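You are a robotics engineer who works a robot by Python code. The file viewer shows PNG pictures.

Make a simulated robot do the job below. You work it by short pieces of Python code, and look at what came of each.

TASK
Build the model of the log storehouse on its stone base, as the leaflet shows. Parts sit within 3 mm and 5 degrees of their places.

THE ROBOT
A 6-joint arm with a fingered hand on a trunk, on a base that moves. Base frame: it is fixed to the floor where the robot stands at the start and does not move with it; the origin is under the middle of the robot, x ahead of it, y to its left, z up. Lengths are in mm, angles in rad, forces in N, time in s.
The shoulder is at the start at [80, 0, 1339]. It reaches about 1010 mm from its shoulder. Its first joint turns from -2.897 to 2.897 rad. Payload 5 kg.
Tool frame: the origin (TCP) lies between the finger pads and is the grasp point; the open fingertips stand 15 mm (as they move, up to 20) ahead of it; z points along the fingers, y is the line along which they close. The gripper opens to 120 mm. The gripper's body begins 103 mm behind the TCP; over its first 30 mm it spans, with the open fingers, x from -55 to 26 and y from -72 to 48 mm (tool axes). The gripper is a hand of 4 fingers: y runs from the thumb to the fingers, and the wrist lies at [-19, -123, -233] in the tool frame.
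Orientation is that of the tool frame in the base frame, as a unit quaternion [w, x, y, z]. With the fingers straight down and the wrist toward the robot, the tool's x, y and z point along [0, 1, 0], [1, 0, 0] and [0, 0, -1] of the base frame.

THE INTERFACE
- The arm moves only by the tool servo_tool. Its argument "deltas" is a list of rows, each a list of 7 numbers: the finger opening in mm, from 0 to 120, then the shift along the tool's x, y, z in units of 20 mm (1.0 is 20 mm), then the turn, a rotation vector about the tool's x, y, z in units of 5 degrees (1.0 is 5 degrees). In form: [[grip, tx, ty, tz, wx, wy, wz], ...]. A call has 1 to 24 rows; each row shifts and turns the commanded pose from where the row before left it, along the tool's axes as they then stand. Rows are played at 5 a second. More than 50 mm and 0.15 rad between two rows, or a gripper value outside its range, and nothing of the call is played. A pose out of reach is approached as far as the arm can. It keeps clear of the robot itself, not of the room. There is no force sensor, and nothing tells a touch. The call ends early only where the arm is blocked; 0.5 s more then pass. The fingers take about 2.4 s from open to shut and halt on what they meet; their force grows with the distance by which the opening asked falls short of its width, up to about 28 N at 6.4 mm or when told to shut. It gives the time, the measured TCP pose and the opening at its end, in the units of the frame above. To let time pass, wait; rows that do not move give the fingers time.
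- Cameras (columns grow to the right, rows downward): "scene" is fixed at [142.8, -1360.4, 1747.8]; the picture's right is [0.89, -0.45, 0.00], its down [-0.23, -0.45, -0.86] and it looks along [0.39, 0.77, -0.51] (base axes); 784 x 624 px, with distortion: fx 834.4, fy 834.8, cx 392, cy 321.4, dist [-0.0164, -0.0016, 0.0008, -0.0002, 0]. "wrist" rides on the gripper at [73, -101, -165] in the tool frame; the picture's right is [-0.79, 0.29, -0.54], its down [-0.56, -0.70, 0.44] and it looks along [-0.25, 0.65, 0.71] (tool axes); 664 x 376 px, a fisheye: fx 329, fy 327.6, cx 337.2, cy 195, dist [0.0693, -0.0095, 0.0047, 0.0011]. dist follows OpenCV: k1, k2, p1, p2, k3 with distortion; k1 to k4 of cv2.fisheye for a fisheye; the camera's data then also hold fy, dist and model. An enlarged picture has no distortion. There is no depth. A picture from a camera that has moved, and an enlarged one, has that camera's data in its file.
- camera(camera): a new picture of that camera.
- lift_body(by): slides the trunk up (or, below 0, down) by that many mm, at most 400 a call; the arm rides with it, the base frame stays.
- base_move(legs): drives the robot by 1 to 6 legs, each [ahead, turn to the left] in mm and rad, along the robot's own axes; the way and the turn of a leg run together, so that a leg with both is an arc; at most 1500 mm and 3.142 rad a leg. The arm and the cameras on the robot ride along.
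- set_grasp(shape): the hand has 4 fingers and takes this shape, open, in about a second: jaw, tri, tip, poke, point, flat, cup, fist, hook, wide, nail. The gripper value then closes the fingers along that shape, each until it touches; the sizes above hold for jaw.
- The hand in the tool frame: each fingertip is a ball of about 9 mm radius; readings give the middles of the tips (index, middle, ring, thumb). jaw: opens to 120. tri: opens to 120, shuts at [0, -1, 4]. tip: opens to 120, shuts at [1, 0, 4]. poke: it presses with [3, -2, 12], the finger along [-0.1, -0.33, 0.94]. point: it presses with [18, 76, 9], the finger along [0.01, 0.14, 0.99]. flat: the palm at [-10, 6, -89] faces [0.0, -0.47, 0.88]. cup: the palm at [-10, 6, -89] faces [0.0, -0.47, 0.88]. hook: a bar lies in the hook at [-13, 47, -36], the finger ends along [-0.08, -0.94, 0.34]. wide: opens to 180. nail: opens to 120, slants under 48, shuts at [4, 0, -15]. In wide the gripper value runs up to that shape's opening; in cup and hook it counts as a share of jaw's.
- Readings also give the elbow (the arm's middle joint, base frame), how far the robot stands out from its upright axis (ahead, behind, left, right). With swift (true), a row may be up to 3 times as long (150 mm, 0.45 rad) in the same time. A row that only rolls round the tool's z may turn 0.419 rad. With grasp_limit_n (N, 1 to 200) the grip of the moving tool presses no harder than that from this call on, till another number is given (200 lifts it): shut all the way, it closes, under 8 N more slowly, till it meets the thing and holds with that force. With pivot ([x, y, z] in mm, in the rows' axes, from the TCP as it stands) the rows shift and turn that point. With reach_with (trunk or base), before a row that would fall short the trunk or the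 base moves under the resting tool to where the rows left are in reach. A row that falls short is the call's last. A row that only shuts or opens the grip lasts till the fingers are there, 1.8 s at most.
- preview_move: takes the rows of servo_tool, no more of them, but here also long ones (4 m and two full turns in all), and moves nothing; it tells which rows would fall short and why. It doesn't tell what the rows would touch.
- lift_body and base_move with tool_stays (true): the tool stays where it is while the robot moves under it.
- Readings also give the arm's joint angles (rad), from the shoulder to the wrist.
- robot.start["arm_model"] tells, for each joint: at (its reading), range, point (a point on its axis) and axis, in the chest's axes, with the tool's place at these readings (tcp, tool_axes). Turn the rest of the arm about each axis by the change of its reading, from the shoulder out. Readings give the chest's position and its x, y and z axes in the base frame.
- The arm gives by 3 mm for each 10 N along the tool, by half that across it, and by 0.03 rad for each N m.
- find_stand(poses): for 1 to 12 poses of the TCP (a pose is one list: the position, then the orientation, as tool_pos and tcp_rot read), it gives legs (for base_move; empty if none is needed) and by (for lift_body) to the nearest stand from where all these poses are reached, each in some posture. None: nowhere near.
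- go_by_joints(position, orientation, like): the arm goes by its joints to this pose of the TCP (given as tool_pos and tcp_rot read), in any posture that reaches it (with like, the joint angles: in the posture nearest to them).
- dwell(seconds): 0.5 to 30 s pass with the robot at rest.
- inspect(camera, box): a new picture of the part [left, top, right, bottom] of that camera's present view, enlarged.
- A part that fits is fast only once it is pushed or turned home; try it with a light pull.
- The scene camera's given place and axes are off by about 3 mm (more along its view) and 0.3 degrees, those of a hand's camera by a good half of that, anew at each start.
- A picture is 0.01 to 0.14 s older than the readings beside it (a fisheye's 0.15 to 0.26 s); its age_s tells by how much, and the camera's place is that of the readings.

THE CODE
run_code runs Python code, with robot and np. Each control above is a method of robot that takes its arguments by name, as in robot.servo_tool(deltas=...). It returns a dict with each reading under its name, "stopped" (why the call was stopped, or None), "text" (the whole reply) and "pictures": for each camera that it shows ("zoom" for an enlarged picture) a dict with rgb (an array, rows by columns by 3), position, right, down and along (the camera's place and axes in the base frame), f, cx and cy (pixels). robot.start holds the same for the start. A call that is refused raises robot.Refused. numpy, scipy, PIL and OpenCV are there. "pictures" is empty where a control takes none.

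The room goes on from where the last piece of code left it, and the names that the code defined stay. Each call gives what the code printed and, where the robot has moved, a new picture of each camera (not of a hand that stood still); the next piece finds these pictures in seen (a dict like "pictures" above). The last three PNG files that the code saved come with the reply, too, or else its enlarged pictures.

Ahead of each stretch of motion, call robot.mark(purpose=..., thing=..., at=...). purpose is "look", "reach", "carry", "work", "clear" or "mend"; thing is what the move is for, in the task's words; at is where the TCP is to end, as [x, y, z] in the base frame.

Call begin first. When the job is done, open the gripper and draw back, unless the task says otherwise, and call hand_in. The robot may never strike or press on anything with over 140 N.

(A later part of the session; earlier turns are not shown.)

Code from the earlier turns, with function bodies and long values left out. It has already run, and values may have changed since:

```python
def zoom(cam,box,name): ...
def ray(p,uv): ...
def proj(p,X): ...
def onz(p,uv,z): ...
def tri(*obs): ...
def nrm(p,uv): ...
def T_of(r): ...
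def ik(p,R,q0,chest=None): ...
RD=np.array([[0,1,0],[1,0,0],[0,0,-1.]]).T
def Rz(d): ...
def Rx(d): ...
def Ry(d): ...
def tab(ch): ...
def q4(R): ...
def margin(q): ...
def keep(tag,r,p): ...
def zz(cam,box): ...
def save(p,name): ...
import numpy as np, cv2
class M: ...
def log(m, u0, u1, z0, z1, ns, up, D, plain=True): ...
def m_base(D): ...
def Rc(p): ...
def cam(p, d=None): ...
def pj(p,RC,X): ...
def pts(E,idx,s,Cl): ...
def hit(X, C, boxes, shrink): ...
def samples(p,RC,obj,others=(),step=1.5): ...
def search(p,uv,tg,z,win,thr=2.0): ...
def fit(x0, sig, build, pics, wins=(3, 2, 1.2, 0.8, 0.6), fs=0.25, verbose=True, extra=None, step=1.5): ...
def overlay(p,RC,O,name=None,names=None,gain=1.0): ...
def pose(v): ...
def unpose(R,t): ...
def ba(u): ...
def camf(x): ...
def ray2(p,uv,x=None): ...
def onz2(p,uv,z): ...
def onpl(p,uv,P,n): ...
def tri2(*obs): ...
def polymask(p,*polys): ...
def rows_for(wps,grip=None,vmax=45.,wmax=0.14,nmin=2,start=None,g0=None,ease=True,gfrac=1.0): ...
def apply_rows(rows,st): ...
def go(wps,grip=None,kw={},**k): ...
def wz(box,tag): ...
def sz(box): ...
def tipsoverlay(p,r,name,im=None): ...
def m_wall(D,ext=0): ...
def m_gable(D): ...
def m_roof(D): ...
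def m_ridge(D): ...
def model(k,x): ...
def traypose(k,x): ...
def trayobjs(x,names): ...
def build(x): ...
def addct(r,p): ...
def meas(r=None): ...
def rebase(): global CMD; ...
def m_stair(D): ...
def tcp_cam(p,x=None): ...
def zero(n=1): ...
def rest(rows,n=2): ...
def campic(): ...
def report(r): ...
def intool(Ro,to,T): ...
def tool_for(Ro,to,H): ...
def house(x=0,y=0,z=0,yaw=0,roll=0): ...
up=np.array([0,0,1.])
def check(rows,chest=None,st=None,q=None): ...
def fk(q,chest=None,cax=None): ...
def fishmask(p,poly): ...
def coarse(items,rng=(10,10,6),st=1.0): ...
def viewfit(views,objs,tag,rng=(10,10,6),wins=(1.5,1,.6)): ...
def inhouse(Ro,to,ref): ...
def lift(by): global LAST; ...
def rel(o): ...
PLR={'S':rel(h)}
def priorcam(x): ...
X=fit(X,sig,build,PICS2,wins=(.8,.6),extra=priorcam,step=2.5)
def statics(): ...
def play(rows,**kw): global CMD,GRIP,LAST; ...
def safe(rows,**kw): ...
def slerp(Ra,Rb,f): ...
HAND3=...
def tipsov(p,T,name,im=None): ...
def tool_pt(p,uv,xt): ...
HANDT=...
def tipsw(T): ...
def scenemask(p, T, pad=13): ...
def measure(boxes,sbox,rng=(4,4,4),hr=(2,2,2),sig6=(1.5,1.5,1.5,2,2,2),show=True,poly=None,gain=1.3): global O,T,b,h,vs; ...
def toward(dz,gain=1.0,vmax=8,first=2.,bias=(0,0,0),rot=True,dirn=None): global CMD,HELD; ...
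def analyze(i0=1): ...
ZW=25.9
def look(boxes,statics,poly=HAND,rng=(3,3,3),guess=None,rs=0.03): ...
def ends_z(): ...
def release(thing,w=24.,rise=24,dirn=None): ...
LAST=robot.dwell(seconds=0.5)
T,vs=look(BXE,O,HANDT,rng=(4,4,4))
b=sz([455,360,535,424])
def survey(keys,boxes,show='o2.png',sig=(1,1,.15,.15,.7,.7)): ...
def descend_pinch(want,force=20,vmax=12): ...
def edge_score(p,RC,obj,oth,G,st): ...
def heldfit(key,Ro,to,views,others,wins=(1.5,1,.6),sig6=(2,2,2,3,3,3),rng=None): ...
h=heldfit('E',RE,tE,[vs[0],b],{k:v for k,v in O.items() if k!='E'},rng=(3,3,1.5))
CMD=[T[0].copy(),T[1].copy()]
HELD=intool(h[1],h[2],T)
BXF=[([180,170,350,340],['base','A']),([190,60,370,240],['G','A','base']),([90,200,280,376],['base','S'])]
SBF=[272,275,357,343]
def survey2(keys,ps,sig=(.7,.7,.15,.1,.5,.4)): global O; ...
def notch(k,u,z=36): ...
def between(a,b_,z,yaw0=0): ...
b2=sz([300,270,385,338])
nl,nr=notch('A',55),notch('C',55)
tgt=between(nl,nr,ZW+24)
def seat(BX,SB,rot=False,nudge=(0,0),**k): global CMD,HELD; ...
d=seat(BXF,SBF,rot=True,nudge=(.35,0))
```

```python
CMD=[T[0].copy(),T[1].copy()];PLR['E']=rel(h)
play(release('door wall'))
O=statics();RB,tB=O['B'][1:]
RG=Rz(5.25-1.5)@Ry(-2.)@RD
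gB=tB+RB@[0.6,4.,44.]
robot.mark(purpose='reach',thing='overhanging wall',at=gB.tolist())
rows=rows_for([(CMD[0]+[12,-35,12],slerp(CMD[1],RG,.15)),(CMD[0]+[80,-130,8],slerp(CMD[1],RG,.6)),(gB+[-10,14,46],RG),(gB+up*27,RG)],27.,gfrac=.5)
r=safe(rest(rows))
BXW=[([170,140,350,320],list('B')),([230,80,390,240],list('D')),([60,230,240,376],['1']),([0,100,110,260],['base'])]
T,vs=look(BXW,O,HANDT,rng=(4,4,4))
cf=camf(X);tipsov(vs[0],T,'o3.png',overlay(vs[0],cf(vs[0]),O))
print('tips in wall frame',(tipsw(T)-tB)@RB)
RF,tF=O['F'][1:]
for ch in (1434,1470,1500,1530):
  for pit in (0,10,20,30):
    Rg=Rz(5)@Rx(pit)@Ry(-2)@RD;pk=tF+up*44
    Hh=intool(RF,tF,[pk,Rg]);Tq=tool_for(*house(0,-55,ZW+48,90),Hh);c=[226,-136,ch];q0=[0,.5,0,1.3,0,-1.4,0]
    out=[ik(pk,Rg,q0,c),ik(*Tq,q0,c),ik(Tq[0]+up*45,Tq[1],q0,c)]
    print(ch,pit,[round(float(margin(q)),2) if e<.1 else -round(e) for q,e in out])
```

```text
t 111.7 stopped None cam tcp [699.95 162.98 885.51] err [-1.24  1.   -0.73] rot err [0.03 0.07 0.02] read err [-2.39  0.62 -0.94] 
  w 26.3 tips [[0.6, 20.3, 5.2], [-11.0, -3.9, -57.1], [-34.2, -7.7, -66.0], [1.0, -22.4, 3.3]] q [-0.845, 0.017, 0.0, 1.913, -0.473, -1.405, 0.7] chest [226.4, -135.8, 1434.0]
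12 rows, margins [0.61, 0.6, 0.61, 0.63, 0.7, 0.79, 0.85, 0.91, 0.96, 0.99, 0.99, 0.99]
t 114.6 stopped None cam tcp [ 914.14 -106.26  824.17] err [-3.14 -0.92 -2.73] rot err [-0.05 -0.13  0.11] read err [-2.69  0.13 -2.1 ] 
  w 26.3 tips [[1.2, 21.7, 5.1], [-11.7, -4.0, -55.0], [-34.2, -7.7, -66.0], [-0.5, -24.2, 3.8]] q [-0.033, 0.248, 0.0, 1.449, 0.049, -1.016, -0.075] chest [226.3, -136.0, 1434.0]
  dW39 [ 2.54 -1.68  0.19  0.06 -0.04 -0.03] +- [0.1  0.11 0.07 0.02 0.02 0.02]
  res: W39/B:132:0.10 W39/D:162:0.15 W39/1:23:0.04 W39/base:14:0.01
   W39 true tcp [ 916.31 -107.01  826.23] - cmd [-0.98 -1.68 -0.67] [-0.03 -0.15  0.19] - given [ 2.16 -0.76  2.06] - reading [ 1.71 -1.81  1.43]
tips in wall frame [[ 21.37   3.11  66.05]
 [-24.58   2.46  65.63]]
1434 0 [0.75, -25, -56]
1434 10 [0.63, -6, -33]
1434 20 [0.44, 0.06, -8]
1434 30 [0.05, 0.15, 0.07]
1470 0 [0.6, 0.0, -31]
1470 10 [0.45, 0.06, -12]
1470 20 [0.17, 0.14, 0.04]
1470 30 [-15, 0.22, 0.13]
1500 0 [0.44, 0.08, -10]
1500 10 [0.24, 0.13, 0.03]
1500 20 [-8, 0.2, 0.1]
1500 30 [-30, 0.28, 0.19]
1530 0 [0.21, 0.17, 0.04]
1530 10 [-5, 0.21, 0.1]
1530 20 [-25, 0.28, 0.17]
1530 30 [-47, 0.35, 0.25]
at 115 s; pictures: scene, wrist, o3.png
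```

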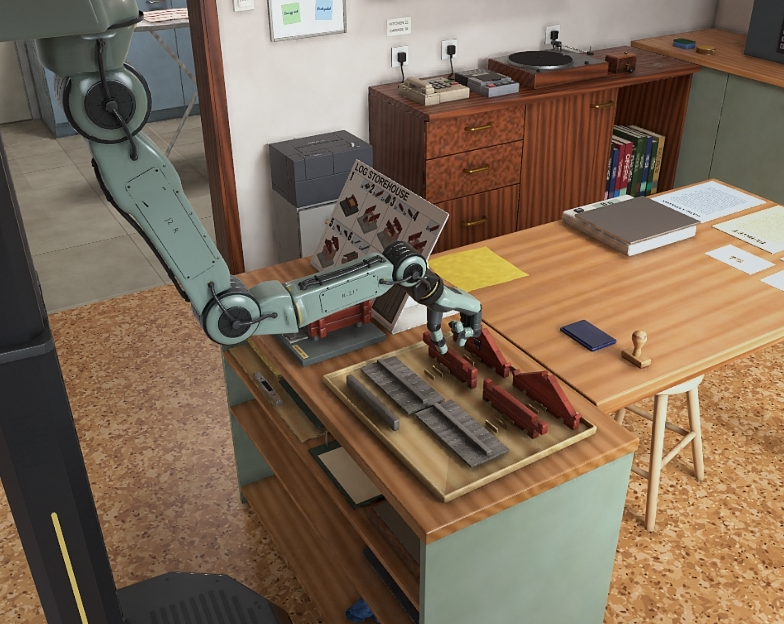

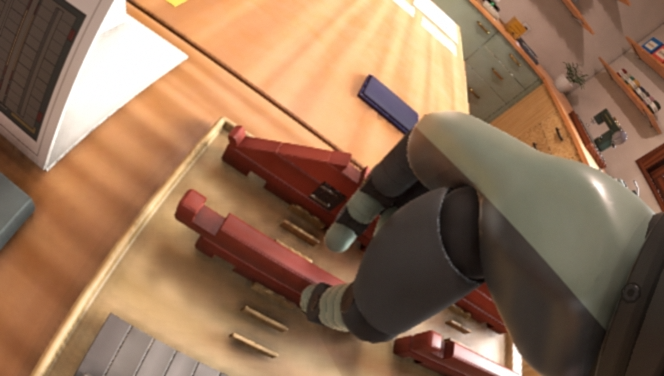

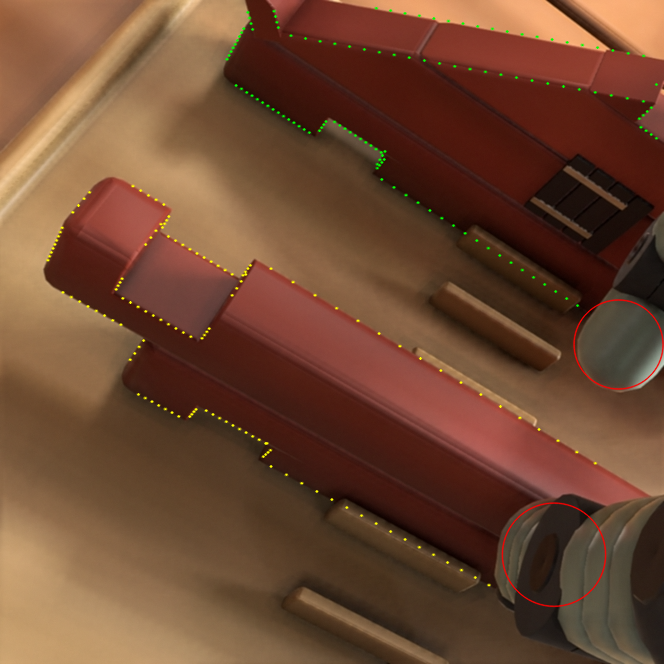

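```python
CMD=[T[0].copy(),T[1].copy()]
descend_pinch(tB+RB@[-0.3,5.,39.])
KEY='B';HELD=intool(RB,tB,CMD);tgt=(RB,tB)
d=measure([([160,130,350,320],list('D')),([220,60,380,220],list('D')),([40,210,220,376],['1']),([380,290,480,376],['F'])],[410,315,495,395],rng=(3,3,3),hr=(3,3,1.5),sig6=(1.5,1.5,1.5,2,4,2))
print('tips in wall frame',(tipsw(T)-h[2])@h[1])
```

```text
t 117.5 stopped None cam tcp [ 916.65 -102.62  798.11] err [-0.75  2.07 -1.28] rot err [ 0.07 -0.01 -0.03] read err [-0.2   4.09 -1.89] 
  w 10.9 tips [[2.0, 15.7, 5.0], [-11.4, -4.1, -64.7], [-33.0, -7.1, -75.1], [-1.2, -14.0, 3.1]] q [-0.04, 0.253, 0.0, 1.361, 0.045, -0.934, -0.072] chest [226.5, -135.9, 1434.0]
  dW40 [ 1.06  0.17  1.    0.03  0.02 -0.06] +- [0.12 0.1  0.05 0.02 0.03 0.01]
  res: W40/D:79:0.18 W40/D:149:0.13 W40/1:20:0.08 W40/F:100:0.07
   W40 true tcp [ 917.69 -103.76  798.01] - cmd [ 0.29  0.93 -1.38] [ 0.03 -0.03  0.01] - given [ 1.04 -1.14 -0.1 ] - reading [ 0.49 -3.16  0.51]
  hv [-0.55 -0.86  0.3  -0.28 -0.16 -0.33] +- [0.06 0.03 0.05 0.04 0.1  0.03]
  res: W40/h:132:0.08 S/h:200:0.08
offset from place [ 0.18 -0.19  0.47 -0.37  2.84  2.67]
  ends [array([-1.8 , -0.19,  0.19]), array([ 3.35, -0.01,  0.71])]
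tips in wall frame [[ 15.34   6.39  38.09]
 [-14.56   5.25  37.37]]
at 117 s; pictures: scene, wrist, o1.png, o2.png
```

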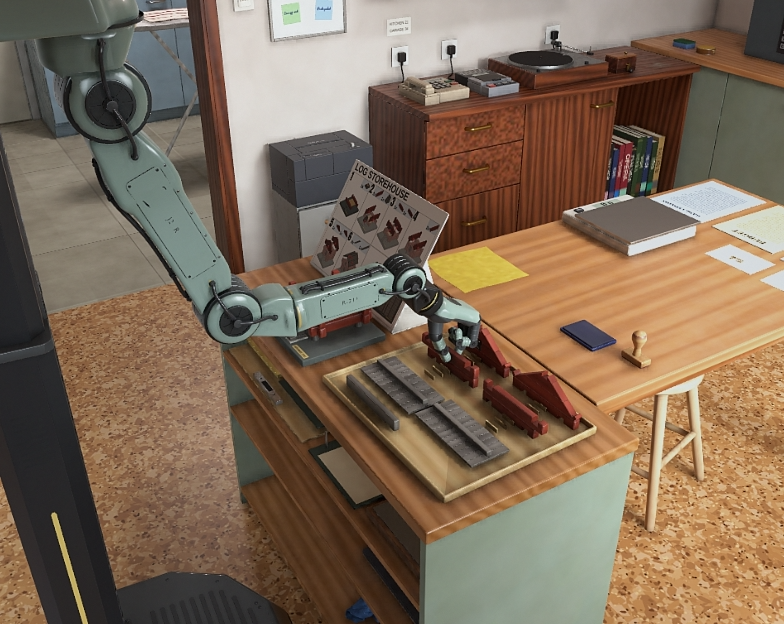

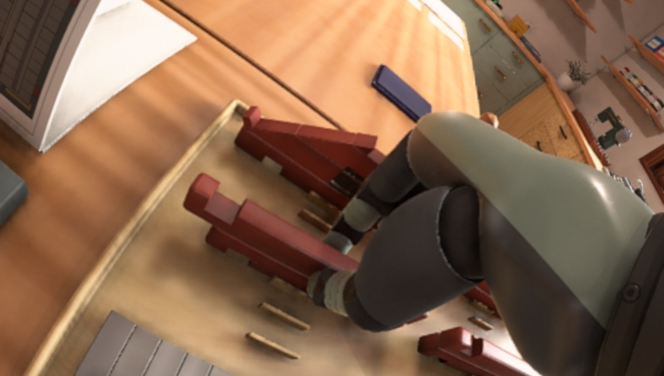

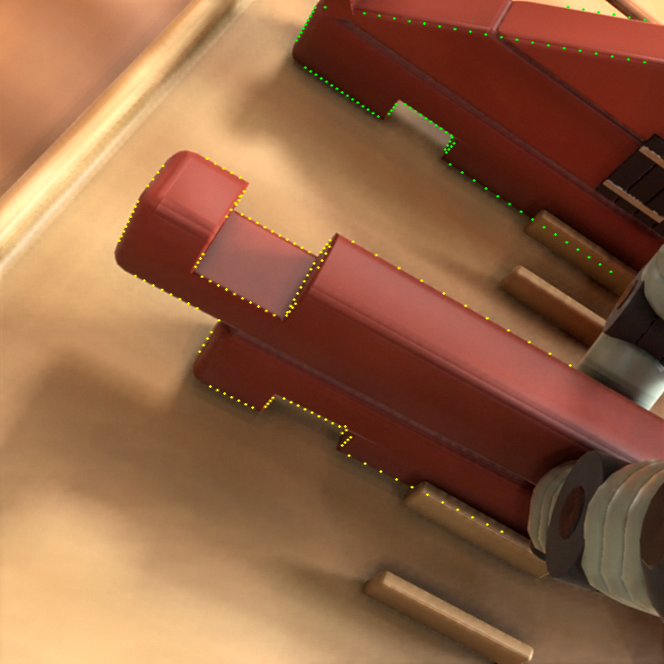

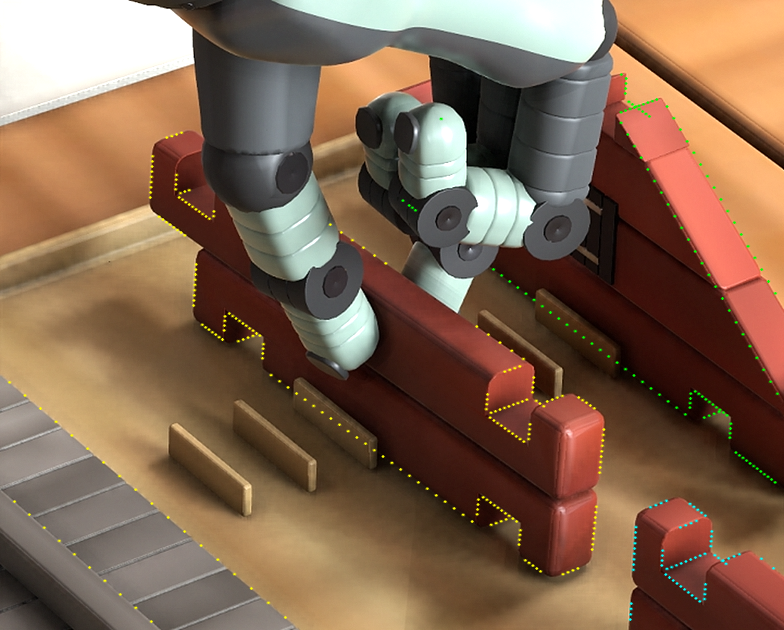

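```python
CMD=[T[0].copy(),T[1].copy()];HELD=intool(h[1],h[2],T)
tgt=between(notch('E',55),notch('G',55),ZW+48);print(rel((0,*tgt)))
Tp=tool_for(*tgt,HELD);print(Tp[0])
rows=rows_for([(CMD[0]+up*22,CMD[1])],vmax=11,ease=False)
rows+=rows_for([(CMD[0]+[-6,4,50],CMD[1]),(CMD[0]+[-50,70,118],slerp(CMD[1],Tp[1],.25)),(Tp[0]+[35,-130,45],slerp(CMD[1],Tp[1],.72)),(Tp[0]+up*41,Tp[1]),(Tp[0]+up*30,Tp[1])],start=apply_rows(rows,CMD),vmax=40,wmax=.125)
robot.mark(purpose='carry',thing='overhanging wall',at=Tp[0].tolist())
r=safe(rest(rows))
BXL2=[([160,165,345,350],['base','E','A']),([60,190,250,376],['base','E','S']),([200,270,390,376],['G','A'])];SBL2=[272,240,367,316]
d=measure(BXL2,SBL2,hr=(2.25,2.25,2.25),sig6=(2,2,2,3,3,3))
```

```text
(array([[ 0.01, -1.  ,  0.  ],
       [ 1.  ,  0.01,  0.  ],
       [ 0.  ,  0.  ,  1.  ]]), array([ 0.52, 54.92, 73.9 ]))
[745.34 219.68 883.38]
19 rows, margins [1.01, 1.02, 0.95, 0.87, 0.79, 0.71, 0.66, 0.63, 0.59, 0.55, 0.51, 0.48, 0.46, 0.45, 0.45, 0.45, 0.47, 0.47, 0.47]
t 121.4 stopped None cam tcp [742.86 221.38 914.72] err [-2.49  1.7   1.34] rot err [ 0.18  0.16 -0.25] read err [2.86 3.02 2.32] 
  w 10.5 tips [[2.0, 15.7, 5.0], [-11.0, -3.2, -69.4], [-33.3, -5.5, -77.3], [0.2, -13.5, 3.7]] q [-0.464, 0.351, 0.0, 1.545, 0.653, -1.543, -1.023] chest [226.2, -136.0, 1434.0]
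  dW41 [ 3.66  3.07  0.66  0.02 -0.07 -0.09] +- [0.11 0.13 0.13 0.03 0.02 0.02]
  res: W41/base:57:0.13 W41/E:46:0.10 W41/A:83:0.21 W41/base:158:0.19 W41/E:61:0.12 W41/S:99:0.22 W41/G:22:0.13 W41/A:66:0.20
   W41 true tcp [747.46 220.69 914.7 ] - cmd [2.12 1.01 1.32] [ 0.14  0.15 -0.15] - given [ 4.61 -0.69 -0.02] - reading [-0.74 -2.01 -1.  ]
  hv [-0.42  0.08  0.04  0.43  0.31  0.16] +- [0.03 0.08 0.05 0.12 0.04 0.05]
  res: W41/h:132:0.07 S/h:175:0.08
offset from place [ 1.63  0.3  32.1   0.59  0.42 -1.49]
  ends [array([ 1.75,  1.6 , 32.52]), array([ 1.67, -1.25, 31.68])]
at 121 s; pictures: scene, wrist, o1.png, o2.png
```

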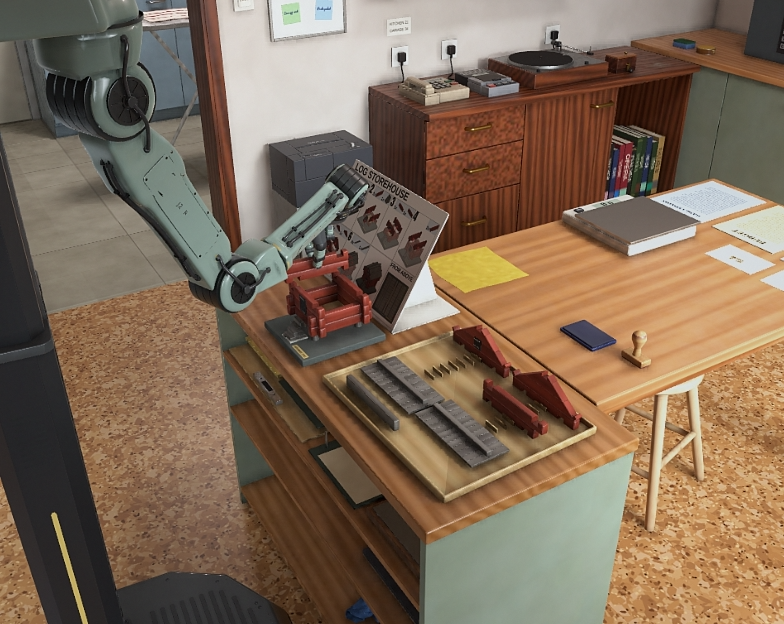

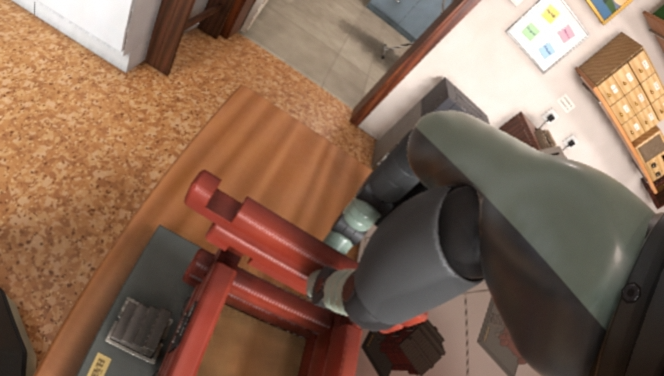

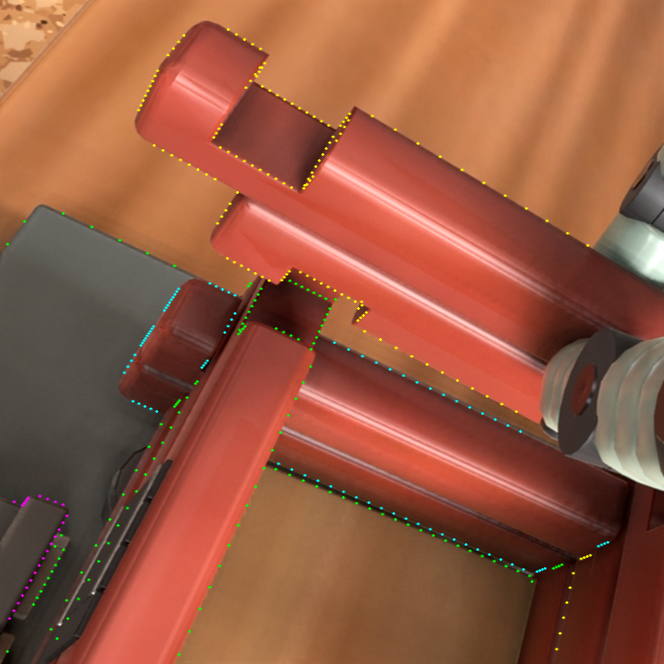

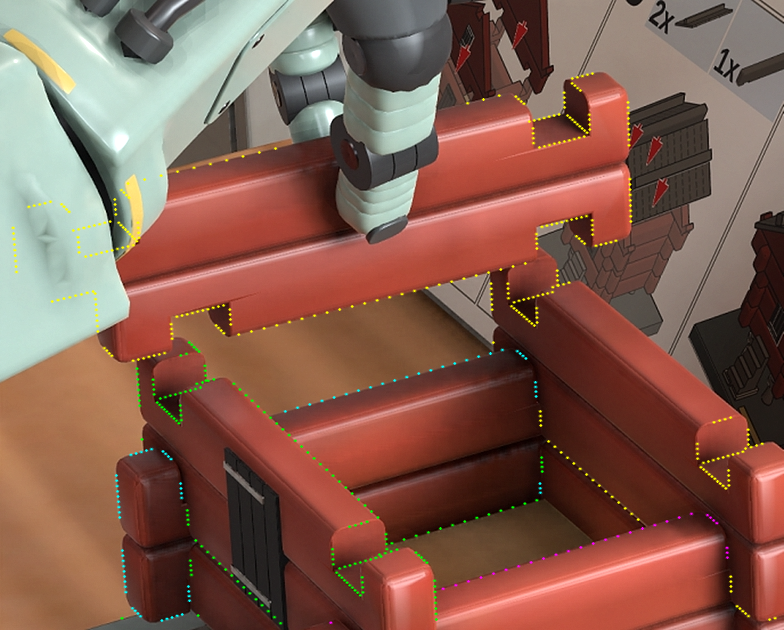

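```python
_sm=scenemask
def scenemask(p,T):
    _sm(p,T);mk=p['mask'].astype(np.uint8);P=fk(LAST['joint angles'])[2]
    for a_,b_,r_ in [(P[1],P[3],85),(P[3],P[4],68),(P[4],P[5],52)]:
        uv,z=pj(p,camf(X)(p),np.array([a_,b_]))
        cv2.line(mk,tuple(int(v) for v in uv[0]),tuple(int(v) for v in uv[1]),1,int(2*r_*p['f']/z[1]))
    p['mask']=mk>0
def resurvey(keys,box=[280,262,385,346]):
    b2=sz(box);scenemask(b2,T);survey2(keys,vs+[b,b2])
resurvey('ACEG')
tgt=between(notch('E',55),notch('G',55),ZW+48);print(notch('E',55),notch('G',55),inhouse(h[1],h[2],tgt))
toward(15.5,vmax=6,first=3.5)
d=measure(BXL2,SBL2,rng=(3,3,3),hr=(.75,.75,.75),sig6=(1,1,1,1,1,1))
```

```text
A at [ 0.41 54.87 25.95] angles [89.39  0.01 -0.05]
  C at [ -0.8  -55.18  25.95] angles [89.48 -0.25 -0.07]
  E at [-54.89   0.38  49.96] angles [-0.57  0.19 -0.  ]
  G at [54.32 -1.01 49.91] angles [-0.63  0.19 -0.11]
[-54.22  55.37  85.96] [55.04 54.05 85.81] [ 1.73  0.5  32.1   0.59  0.42 -1.58]
t 122.7 stopped None cam tcp [744.06 220.9  898.35] err [-1.4   0.59  0.29] rot err [ 0.23 -0.   -0.24] read err [-0.06  2.09 -0.76] 
  w 10.5 tips [[2.0, 15.7, 5.0], [-11.0, -3.2, -69.4], [-33.3, -5.5, -77.3], [0.2, -13.5, 3.7]] q [-0.469, 0.342, 0.0, 1.506, 0.654, -1.517, -1.072] chest [226.4, -135.8, 1434.0]
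  dW42 [-0.41  0.78  1.38  0.04 -0.02 -0.01] +- [0.11 0.12 0.12 0.03 0.02 0.02]
  res: W42/base:55:0.17 W42/E:45:0.10 W42/A:42:0.10 W42/base:156:0.17 W42/E:54:0.13 W42/S:86:0.19 W42/G:19:0.08 W42/A:42:0.09
   W42 true tcp [744.41 221.36 896.84] - cmd [-1.05  1.05 -1.22] [ 0.25  0.01 -0.21] - given [ 0.35  0.46 -1.51] - reading [-0.99 -1.04 -0.46]
  hv [-0.11  0.05 -0.51 -0.65  0.12  0.38] +- [0.04 0.09 0.07 0.12 0.06 0.05]
  res: W42/h:128:0.07 S/h:126:0.08
offset from place [-1.07  1.35 13.77 -0.39  0.16  0.18]
  ends [array([-1.04,  1.26, 13.92]), array([-1.03,  1.6 , 13.62])]
at 123 s; pictures: scene, wrist, o1.png, o2.png
```

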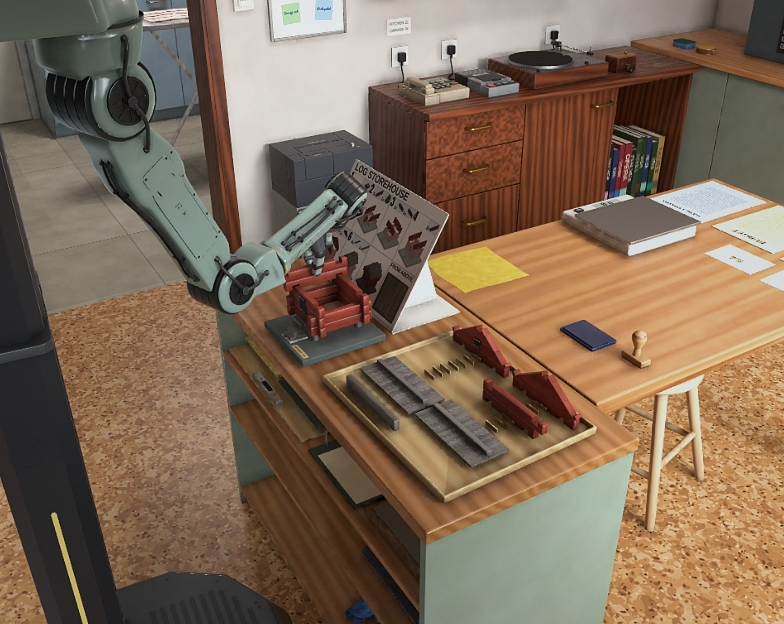

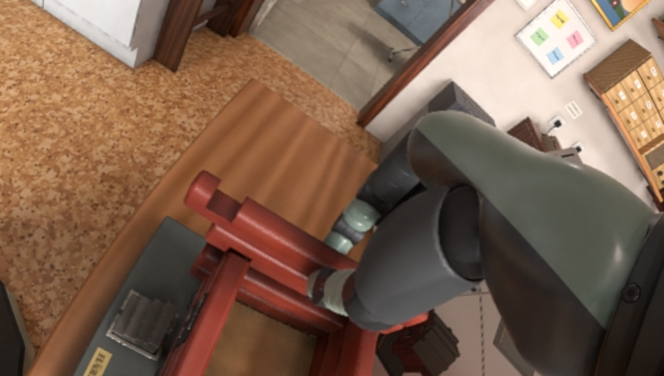

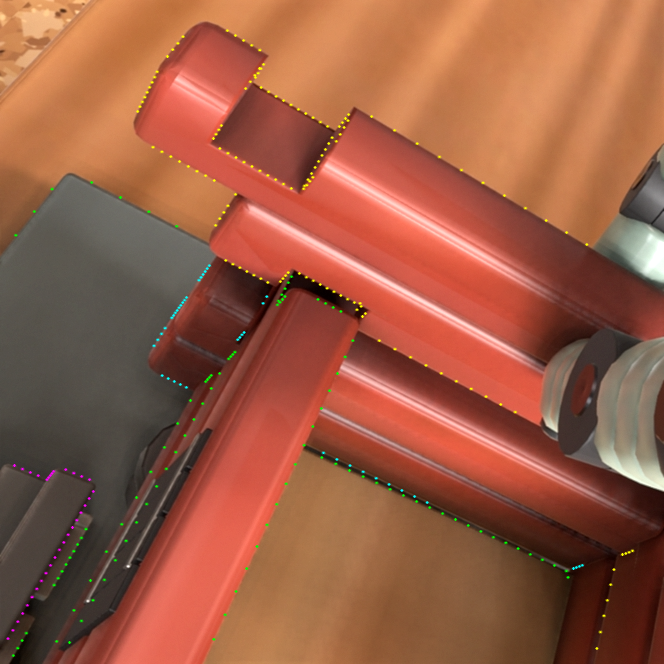

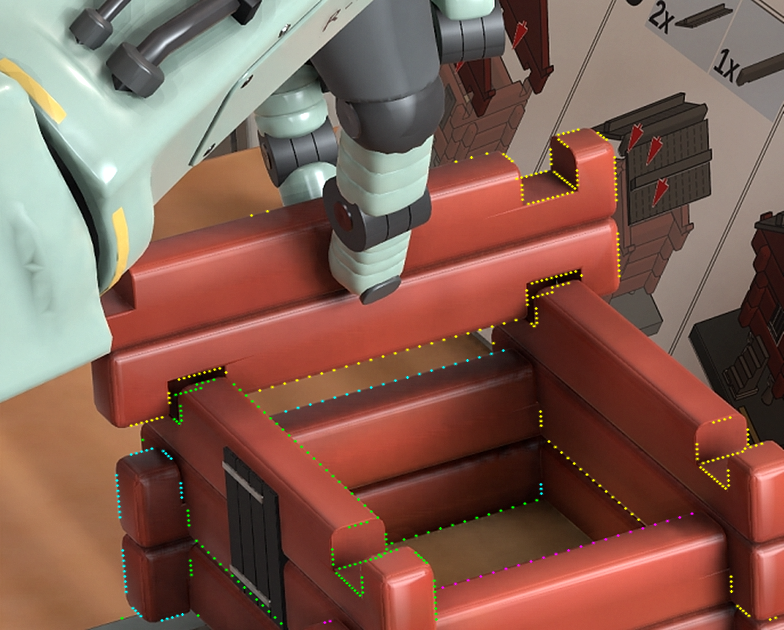

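```python
d=seat(BXL2,SBL2,nudge=(-.3,.3))
```

```text
t 123.9 stopped None cam tcp [743.08 219.55 892.6 ] err [-2.5  -0.55  0.73] rot err [0.   0.06 0.06] read err [-0.78 -0.7   1.03] 
  w 10.5 tips [[2.0, 15.7, 5.0], [-11.0, -3.2, -69.4], [-33.3, -5.5, -77.3], [0.2, -13.5, 3.7]] q [-0.464, 0.339, 0.0, 1.496, 0.656, -1.508, -1.082] chest [226.2, -135.8, 1434.0]
  dW43 [1.49 1.48 0.54 0.03 0.   0.05] +- [0.11 0.12 0.12 0.03 0.02 0.02]
  res: W43/base:57:0.16 W43/E:44:0.16 W43/A:34:0.06 W43/base:161:0.16 W43/E:52:0.19 W43/S:100:0.12 W43/G:16:0.13 W43/A:34:0.09
   W43 true tcp [745.14 219.44 892.36] - cmd [-0.44 -0.66  0.49] [0.04 0.1  0.04] - given [ 2.06 -0.11 -0.24] - reading [ 0.34  0.04 -0.54]
  hv [ 0.2   0.37  0.1   0.41 -0.31 -0.14] +- [0.04 0.09 0.07 0.13 0.06 0.06]
  res: W43/h:115:0.06 S/h:106:0.08
offset from place [-0.33 -0.23  9.38  0.04 -0.09  0.08]
  ends [array([-0.35, -0.32,  9.29]), array([-0.35, -0.16,  9.46])]
t 125.1 stopped None cam tcp [743.55 220.63 883.  ] err [-1.57  0.66  0.91] rot err [ 0.03 -0.18  0.02] read err [-0.03  1.53  0.82] 
  w 10.5 tips [[2.0, 15.7, 5.0], [-11.0, -3.2, -69.4], [-33.3, -5.5, -77.3], [0.2, -13.5, 3.7]] q [-0.466, 0.337, 0.0, 1.471, 0.658, -1.485, -1.098] chest [226.0, -135.9, 1434.1]
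  dW44 [ 1.22  0.79  0.15 -0.   -0.06  0.07] +- [0.11 0.12 0.11 0.03 0.02 0.02]
  res: W44/base:57:0.18 W44/E:38:0.28 W44/A:30:0.06 W44/base:157:0.19 W44/E:36:0.22 W44/S:83:0.14 W44/G:15:0.12 W44/A:31:0.05
   W44 true tcp [744.8  220.47 883.05] - cmd [-0.32  0.5   0.97] [ 0.01 -0.1   0.  ] - given [ 1.25 -0.16  0.06] - reading [-0.3  -1.03  0.15]
  hv [-0.16 -0.22 -0.15  0.09  0.24 -0.25] +- [0.04 0.09 0.07 0.13 0.06 0.06]
  res: W44/h:114:0.04 S/h:103:0.05
offset from place [-0.69  0.62 -0.07  0.15  0.05 -0.16]
  ends [array([-0.68,  0.75, -0.02]), array([-0.68,  0.43, -0.12])]
at 125 s; pictures: scene, wrist, o1.png, o2.png
```

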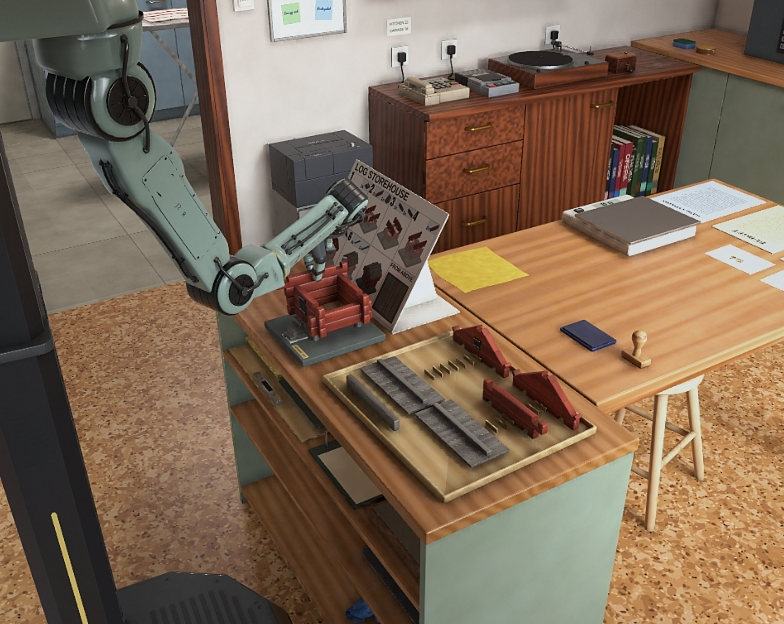

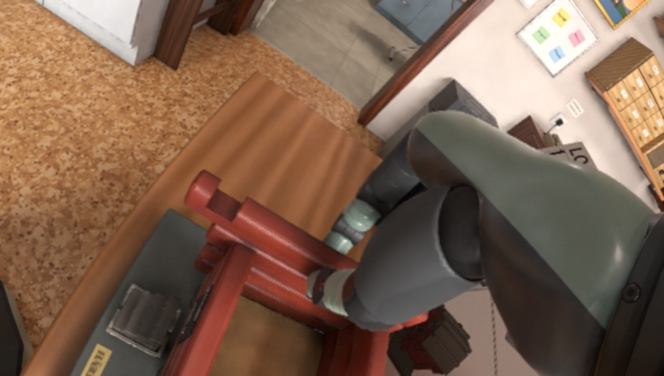

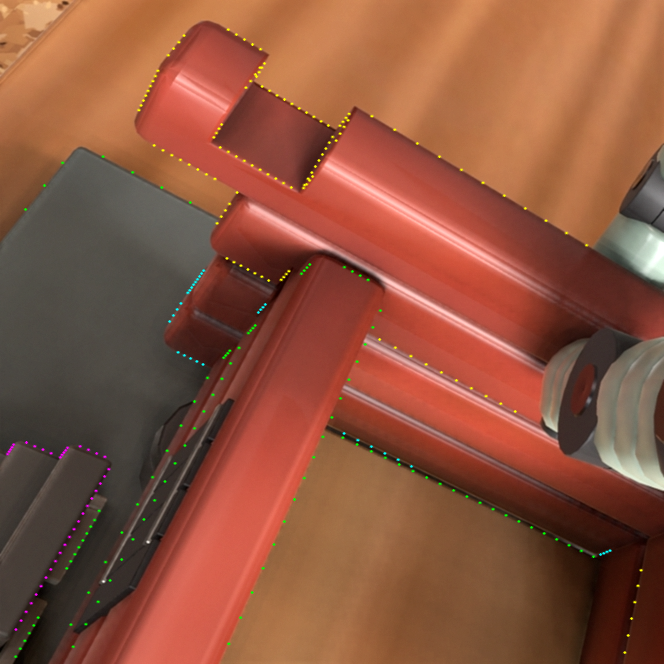

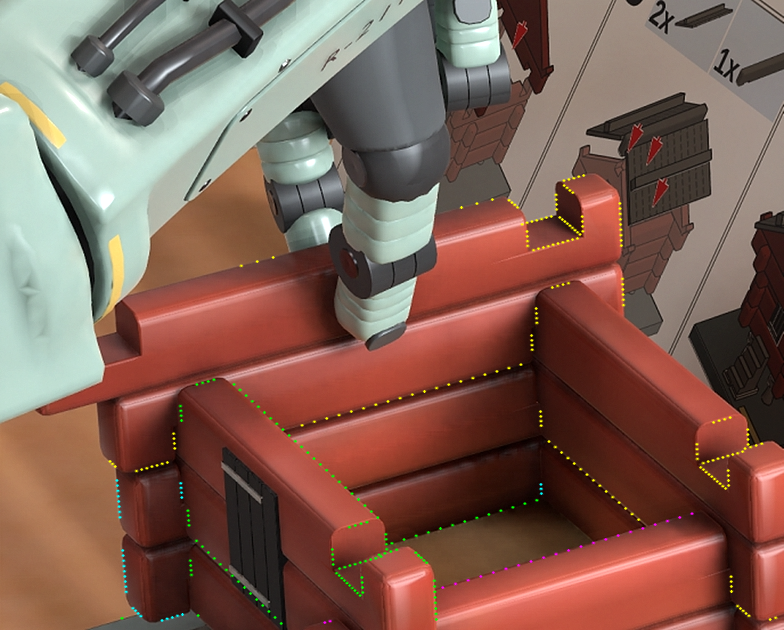

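```python
CMD=[T[0].copy(),T[1].copy()];PLR['B']=rel(h)
play(release('overhanging wall',rise=28))
O=statics();RF,tF=O['F'][1:]
RGF=Rz(5.25-1.5)@Rx(10)@Ry(-1.5)@RD
gF=tF+RF@[-0.6,5.,44.]
robot.mark(purpose='reach',thing='second overhanging wall',at=gF.tolist())
rows=rows_for([(CMD[0]+[8,-30,12],slerp(CMD[1],RGF,.07)),(CMD[0]+[65,-190,5],slerp(CMD[1],RGF,.45)),(gF+[-10,18,48],slerp(CMD[1],RGF,.97)),(gF+up*27,RGF)],27.,gfrac=.5)
r=safe(rest(rows))
BXW=[([170,140,350,320],list('FH')),([230,60,400,230],list('H')),([60,200,240,376],['2']),([80,30,260,210],['D'])]
T,vs=look(BXW,O,HANDT,rng=(4,4,4))
cf=camf(X);tipsov(vs[0],T,'o3.png',overlay(vs[0],cf(vs[0]),O))
print('tips in wall frame',(tipsw(T)-tF)@RF)
```

```text
t 127.2 stopped None cam tcp [742.91 219.84 910.2 ] err [-1.9  -0.63 -0.85] rot err [-0.04 -0.02 -0.09] read err [ 0.7  -0.27  0.15] 
  w 25.1 tips [[0.6, 22.0, 4.6], [-10.9, -5.4, -56.3], [-33.0, -9.3, -66.0], [-0.1, -22.6, 2.4]] q [-0.466, 0.346, 0.0, 1.541, 0.654, -1.548, -1.052] chest [226.1, -135.9, 1434.0]
17 rows, margins [0.45, 0.46, 0.48, 0.5, 0.52, 0.55, 0.58, 0.61, 0.64, 0.68, 0.73, 0.78, 0.84, 0.79, 0.72, 0.72, 0.72]
t 130.8 stopped None cam tcp [ 938.72 -304.23  828.95] err [ 3.14 -0.74  2.06] rot err [-0.44  0.12 -0.05] read err [ 2.72 -1.31  0.9 ] 
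  w 27.1 tips [[0.6, 22.0, 4.6], [-10.9, -5.4, -56.3], [-33.0, -9.3, -66.0], [0.4, -23.9, 3.7]] q [0.403, 0.468, 0.0, 1.112, 0.487, -1.075, -0.562] chest [226.3, -135.9, 1434.0]
  dW45 [ 0.64  0.94 -0.31  0.08 -0.02 -0.03] +- [0.09 0.11 0.07 0.02 0.02 0.01]
  res: W45/F:125:0.09 W45/H:131:0.19 W45/H:150:0.15 W45/2:28:0.23 W45/D:272:0.13
   W45 true tcp [ 938.3  -305.07  829.02] - cmd [ 2.72 -1.58  2.12] [-0.42  0.07  0.01] - given [-0.42 -0.84  0.07] - reading [-0.   -0.27  1.22]
tips in wall frame [[-25.3    6.15  69.22]
 [ 20.6    5.07  68.96]]
at 131 s; pictures: scene, wrist, o3.png
```

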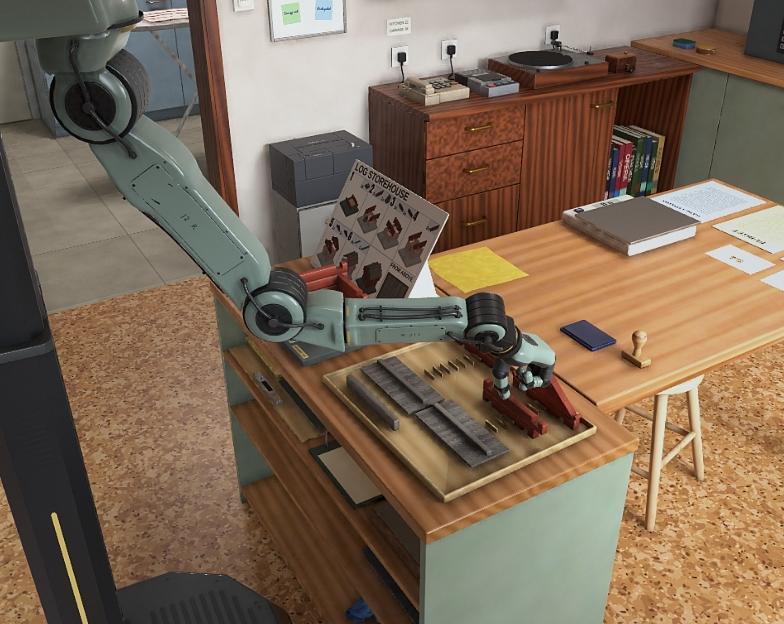

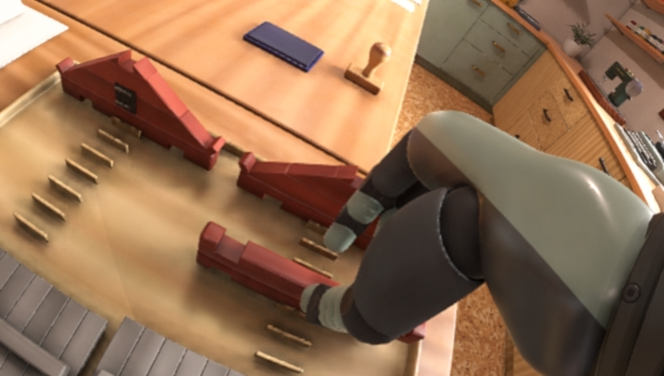

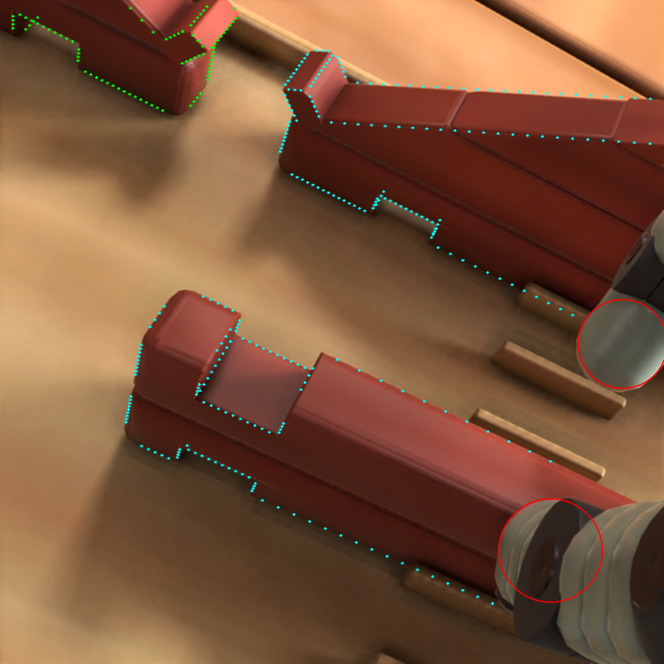

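```python
CMD=[T[0].copy(),T[1].copy()]
descend_pinch(tF+RF@[0.,5.,39.5])
KEY='F';HELD=intool(RF,tF,CMD);tgt=(RF,tF)
d=measure([([170,150,350,330],list('H')),([220,50,390,220],list('H')),([60,20,240,200],['D']),([40,250,200,376],['2'])],[470,365,560,445],rng=(3,3,3),hr=(3,3,1.5),sig6=(1.5,1.5,1.5,2,4,2))
print('tips in wall frame',(tipsw(T)-h[2])@h[1])
HELD=intool(h[1],h[2],T)
tgt=between(notch('E',-55),notch('G',-55),ZW+48);Tp=tool_for(*tgt,HELD);print(Tp[0])
for ch in (1520,1540,1555):
    print(ch,[round(float(margin(ik(Tp[0]+up*z_,Tp[1],[0,.5,0,1.3,0,-1.4,0],[226,-136,ch])[0])),2) for z_ in (0,30,45)])
```

```text
t 133.8 stopped None cam tcp [ 935.23 -304.75  799.91] err [-0.68 -0.07  0.48] rot err [-0.06 -0.02 -0.69] read err [0.3  0.47 0.97] 
  w 10.2 tips [[19.7, 9.8, 5.2], [-10.7, -5.4, -64.6], [-32.6, -7.2, -72.7], [3.3, -16.1, 3.1]] q [0.403, 0.471, 0.0, 1.021, 0.504, -0.993, -0.599] chest [226.9, -134.7, 1434.6]
  dW46 [ 1.96  0.33  0.71  0.03 -0.02 -0.1 ] +- [0.1  0.11 0.07 0.02 0.02 0.01]
  res: W46/H:65:0.17 W46/H:151:0.14 W46/D:304:0.16 W46/2:28:0.16
   W46 true tcp [ 936.2  -306.62  800.06] - cmd [ 0.3  -1.95  0.63] [-0.11 -0.02 -0.59] - given [ 0.98 -1.87  0.15] - reading [ 0.   -2.42 -0.34]
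  hv [ 0.88  0.18 -0.36  0.34 -1.64  0.56] +- [0.06 0.04 0.06 0.04 0.1  0.03]
  res: W46/h:110:0.19 S/h:213:0.11
offset from place [-1.64  1.3   1.76  0.07 -1.68  2.96]
  ends [array([0.85, 1.39, 1.75]), array([-4.84,  1.17,  1.76])]
tips in wall frame [[-14.94  -9.67  40.34]
 [ 12.38   4.38  39.88]]
[748.92 106.98 884.02]
1520 [0.14, 0.06, 0.03]
1540 [0.2, 0.12, 0.08]
1555 [0.25, 0.16, 0.12]
at 134 s; pictures: scene, wrist, o1.png, o2.png
```

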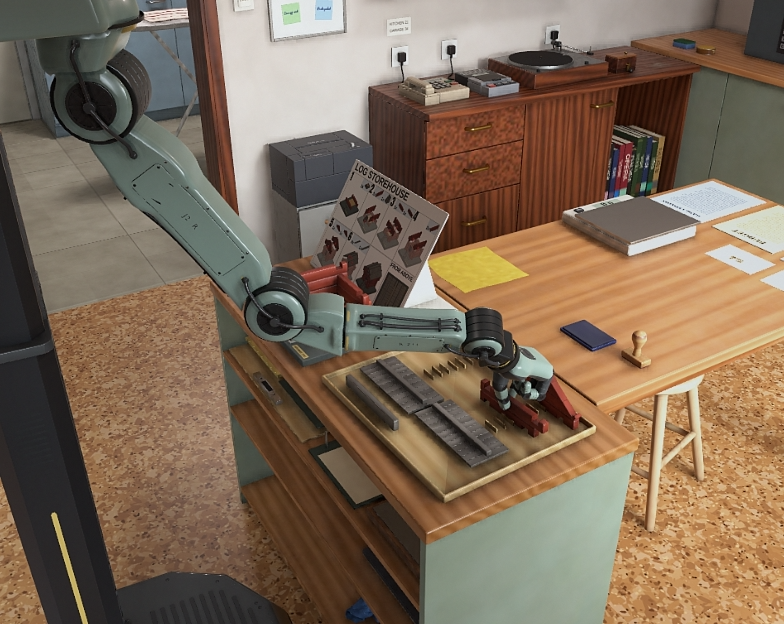

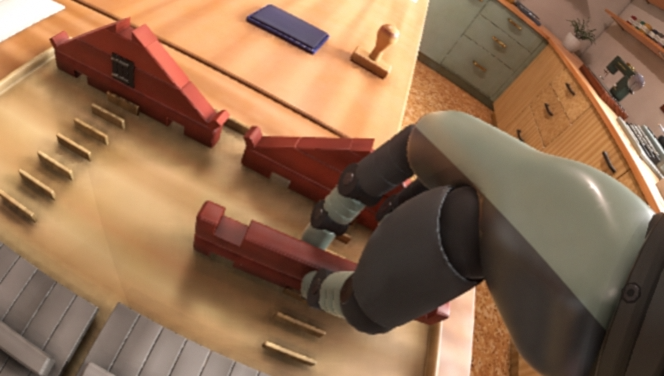

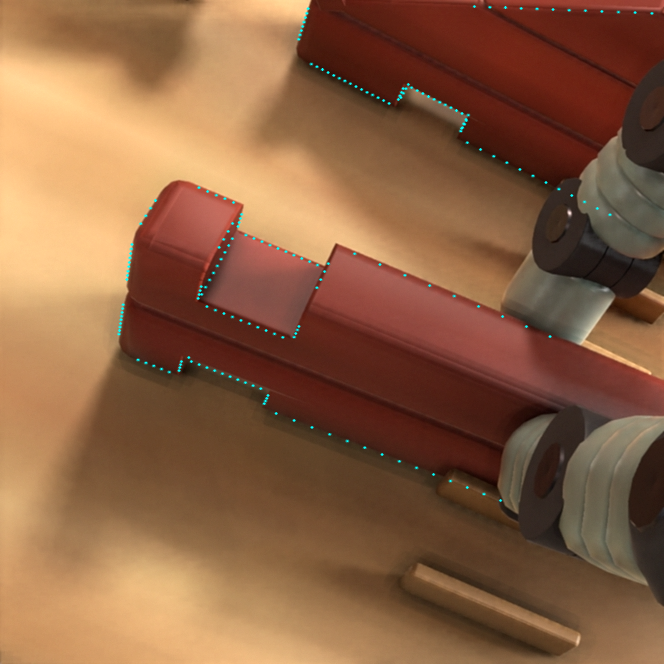

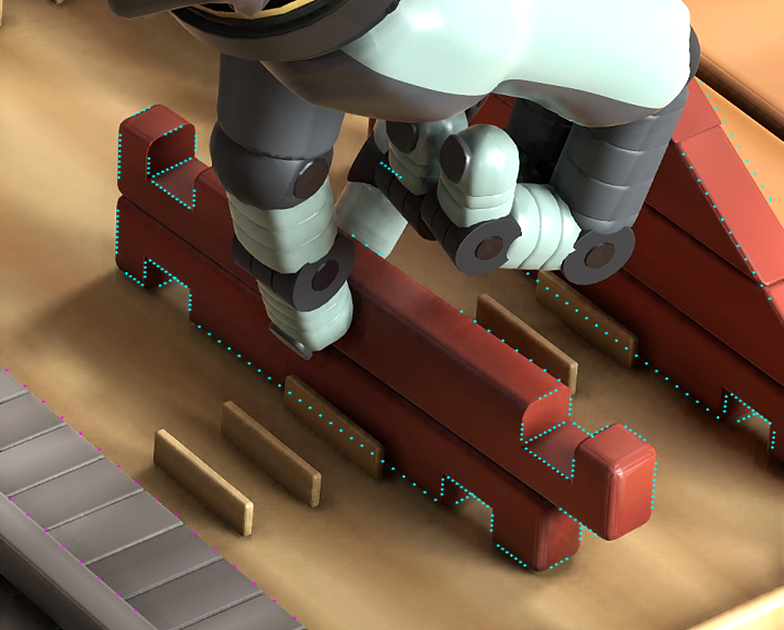

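```python
CMD=[T[0].copy(),T[1].copy()]
robot.mark(purpose='mend',thing='second overhanging wall',at=gF.tolist())
RGF=Rz(6.5)@Rx(10)@Ry(0)@RD
rows=[[30.,0,0,0,0,0,0]]+rows_for([(CMD[0]+up*20,CMD[1]),(CMD[0]+[-6,0,60],RGF)],vmax=22,g0=30.)
play(rows)
LAST=robot.set_grasp(shape='tri');GRIP=120.
O=statics();b=sz([470,365,560,445]);scenemask(b,CMD)
Oa={k:v for k,v in O.items() if k!='F'}
h=heldfit('F',Rz(2)@RF,tF,[b],Oa,sig6=(2,2,.15,.1,.3,2),rng=(3,3,0));print(inhouse(h[1],h[2],(RF,tF)))
X['pF']=np.r_[h[2][:2],unpose(h[1],h[2])[3]+180];O=statics();RF,tF=O['F'][1:];print(X['pF'])
RGF=Rz(X['pF'][2])@Rx(10)@RD
gF=tF+RF@[0.,5.,43.5]
r=play(rest(rows_for([(gF+up*30,RGF)],30.,nmin=8,ease=False,gfrac=.8),2))
T,vs=look(BXW,O,HAND3,rng=(4,4,4))
cf=camf(X);tipsov(vs[0],T,'o3.png',overlay(vs[0],cf(vs[0]),O))
def tips3(T): return T[0]+np.array(LAST['fingertips'])[[0,1,3]]@T[1].T
print('tips in wall frame',(tips3(T)-tF)@RF)
```

```text
t 136.4 stopped None cam tcp [ 929.44 -302.79  859.43] err [-0.76  3.83 -0.63] rot err [ 0.18 -0.21  0.4 ] read err [-0.3   3.72 -0.06] 
  w 28.5 tips [[1.2, 25.3, 4.8], [-11.2, -3.7, -55.8], [-32.9, -7.8, -66.5], [1.1, -26.2, 3.8]] q [0.415, 0.473, 0.0, 1.199, 0.494, -1.211, -0.571] chest [227.2, -134.6, 1433.7]
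  hv [ 1.43  0.58  0.02  0.2  -2.14  0.45] +- [0.13 0.17 0.15 0.04 0.12 0.03]
  res: S/h:205:0.12
[-0.87  3.43  0.06 -0.11  0.84  2.45]
[ 933.38 -295.21    7.75]
t 140.1 stopped None cam tcp [ 933.34 -295.68  829.53] err [-0.71  4.49  0.13] rot err [ 0.38 -0.04  0.71] read err [0.35 3.77 0.3 ] 
  w 31.5 tips [[10.7, 23.8, 4.8], [-11.1, 23.9, 4.1], [-32.9, -8.0, -64.3], [0.3, -25.3, 2.9]] q [0.405, 0.496, 0.0, 1.073, 0.522, -1.133, -0.641] chest [227.4, -134.6, 1433.7]
  dW47 [ 2.96  0.33  0.97 -0.03  0.1   0.11] +- [0.1  0.12 0.07 0.02 0.02 0.01]
  res: W47/F:97:0.49 W47/H:118:0.16 W47/H:124:0.15 W47/2:34:0.24 W47/D:334:0.16
   W47 true tcp [ 935.04 -298.61  829.84] - cmd [0.98 1.56 0.44] [ 0.38 -0.07  0.55] - given [ 1.7  -2.93  0.31] - reading [ 0.64 -2.21  0.14]
tips in wall frame [[-24.88  -8.03  71.2 ]
 [-25.19  13.54  67.97]
 [ 24.12   3.02  71.09]]
at 140 s; pictures: scene, wrist, o3.png
```

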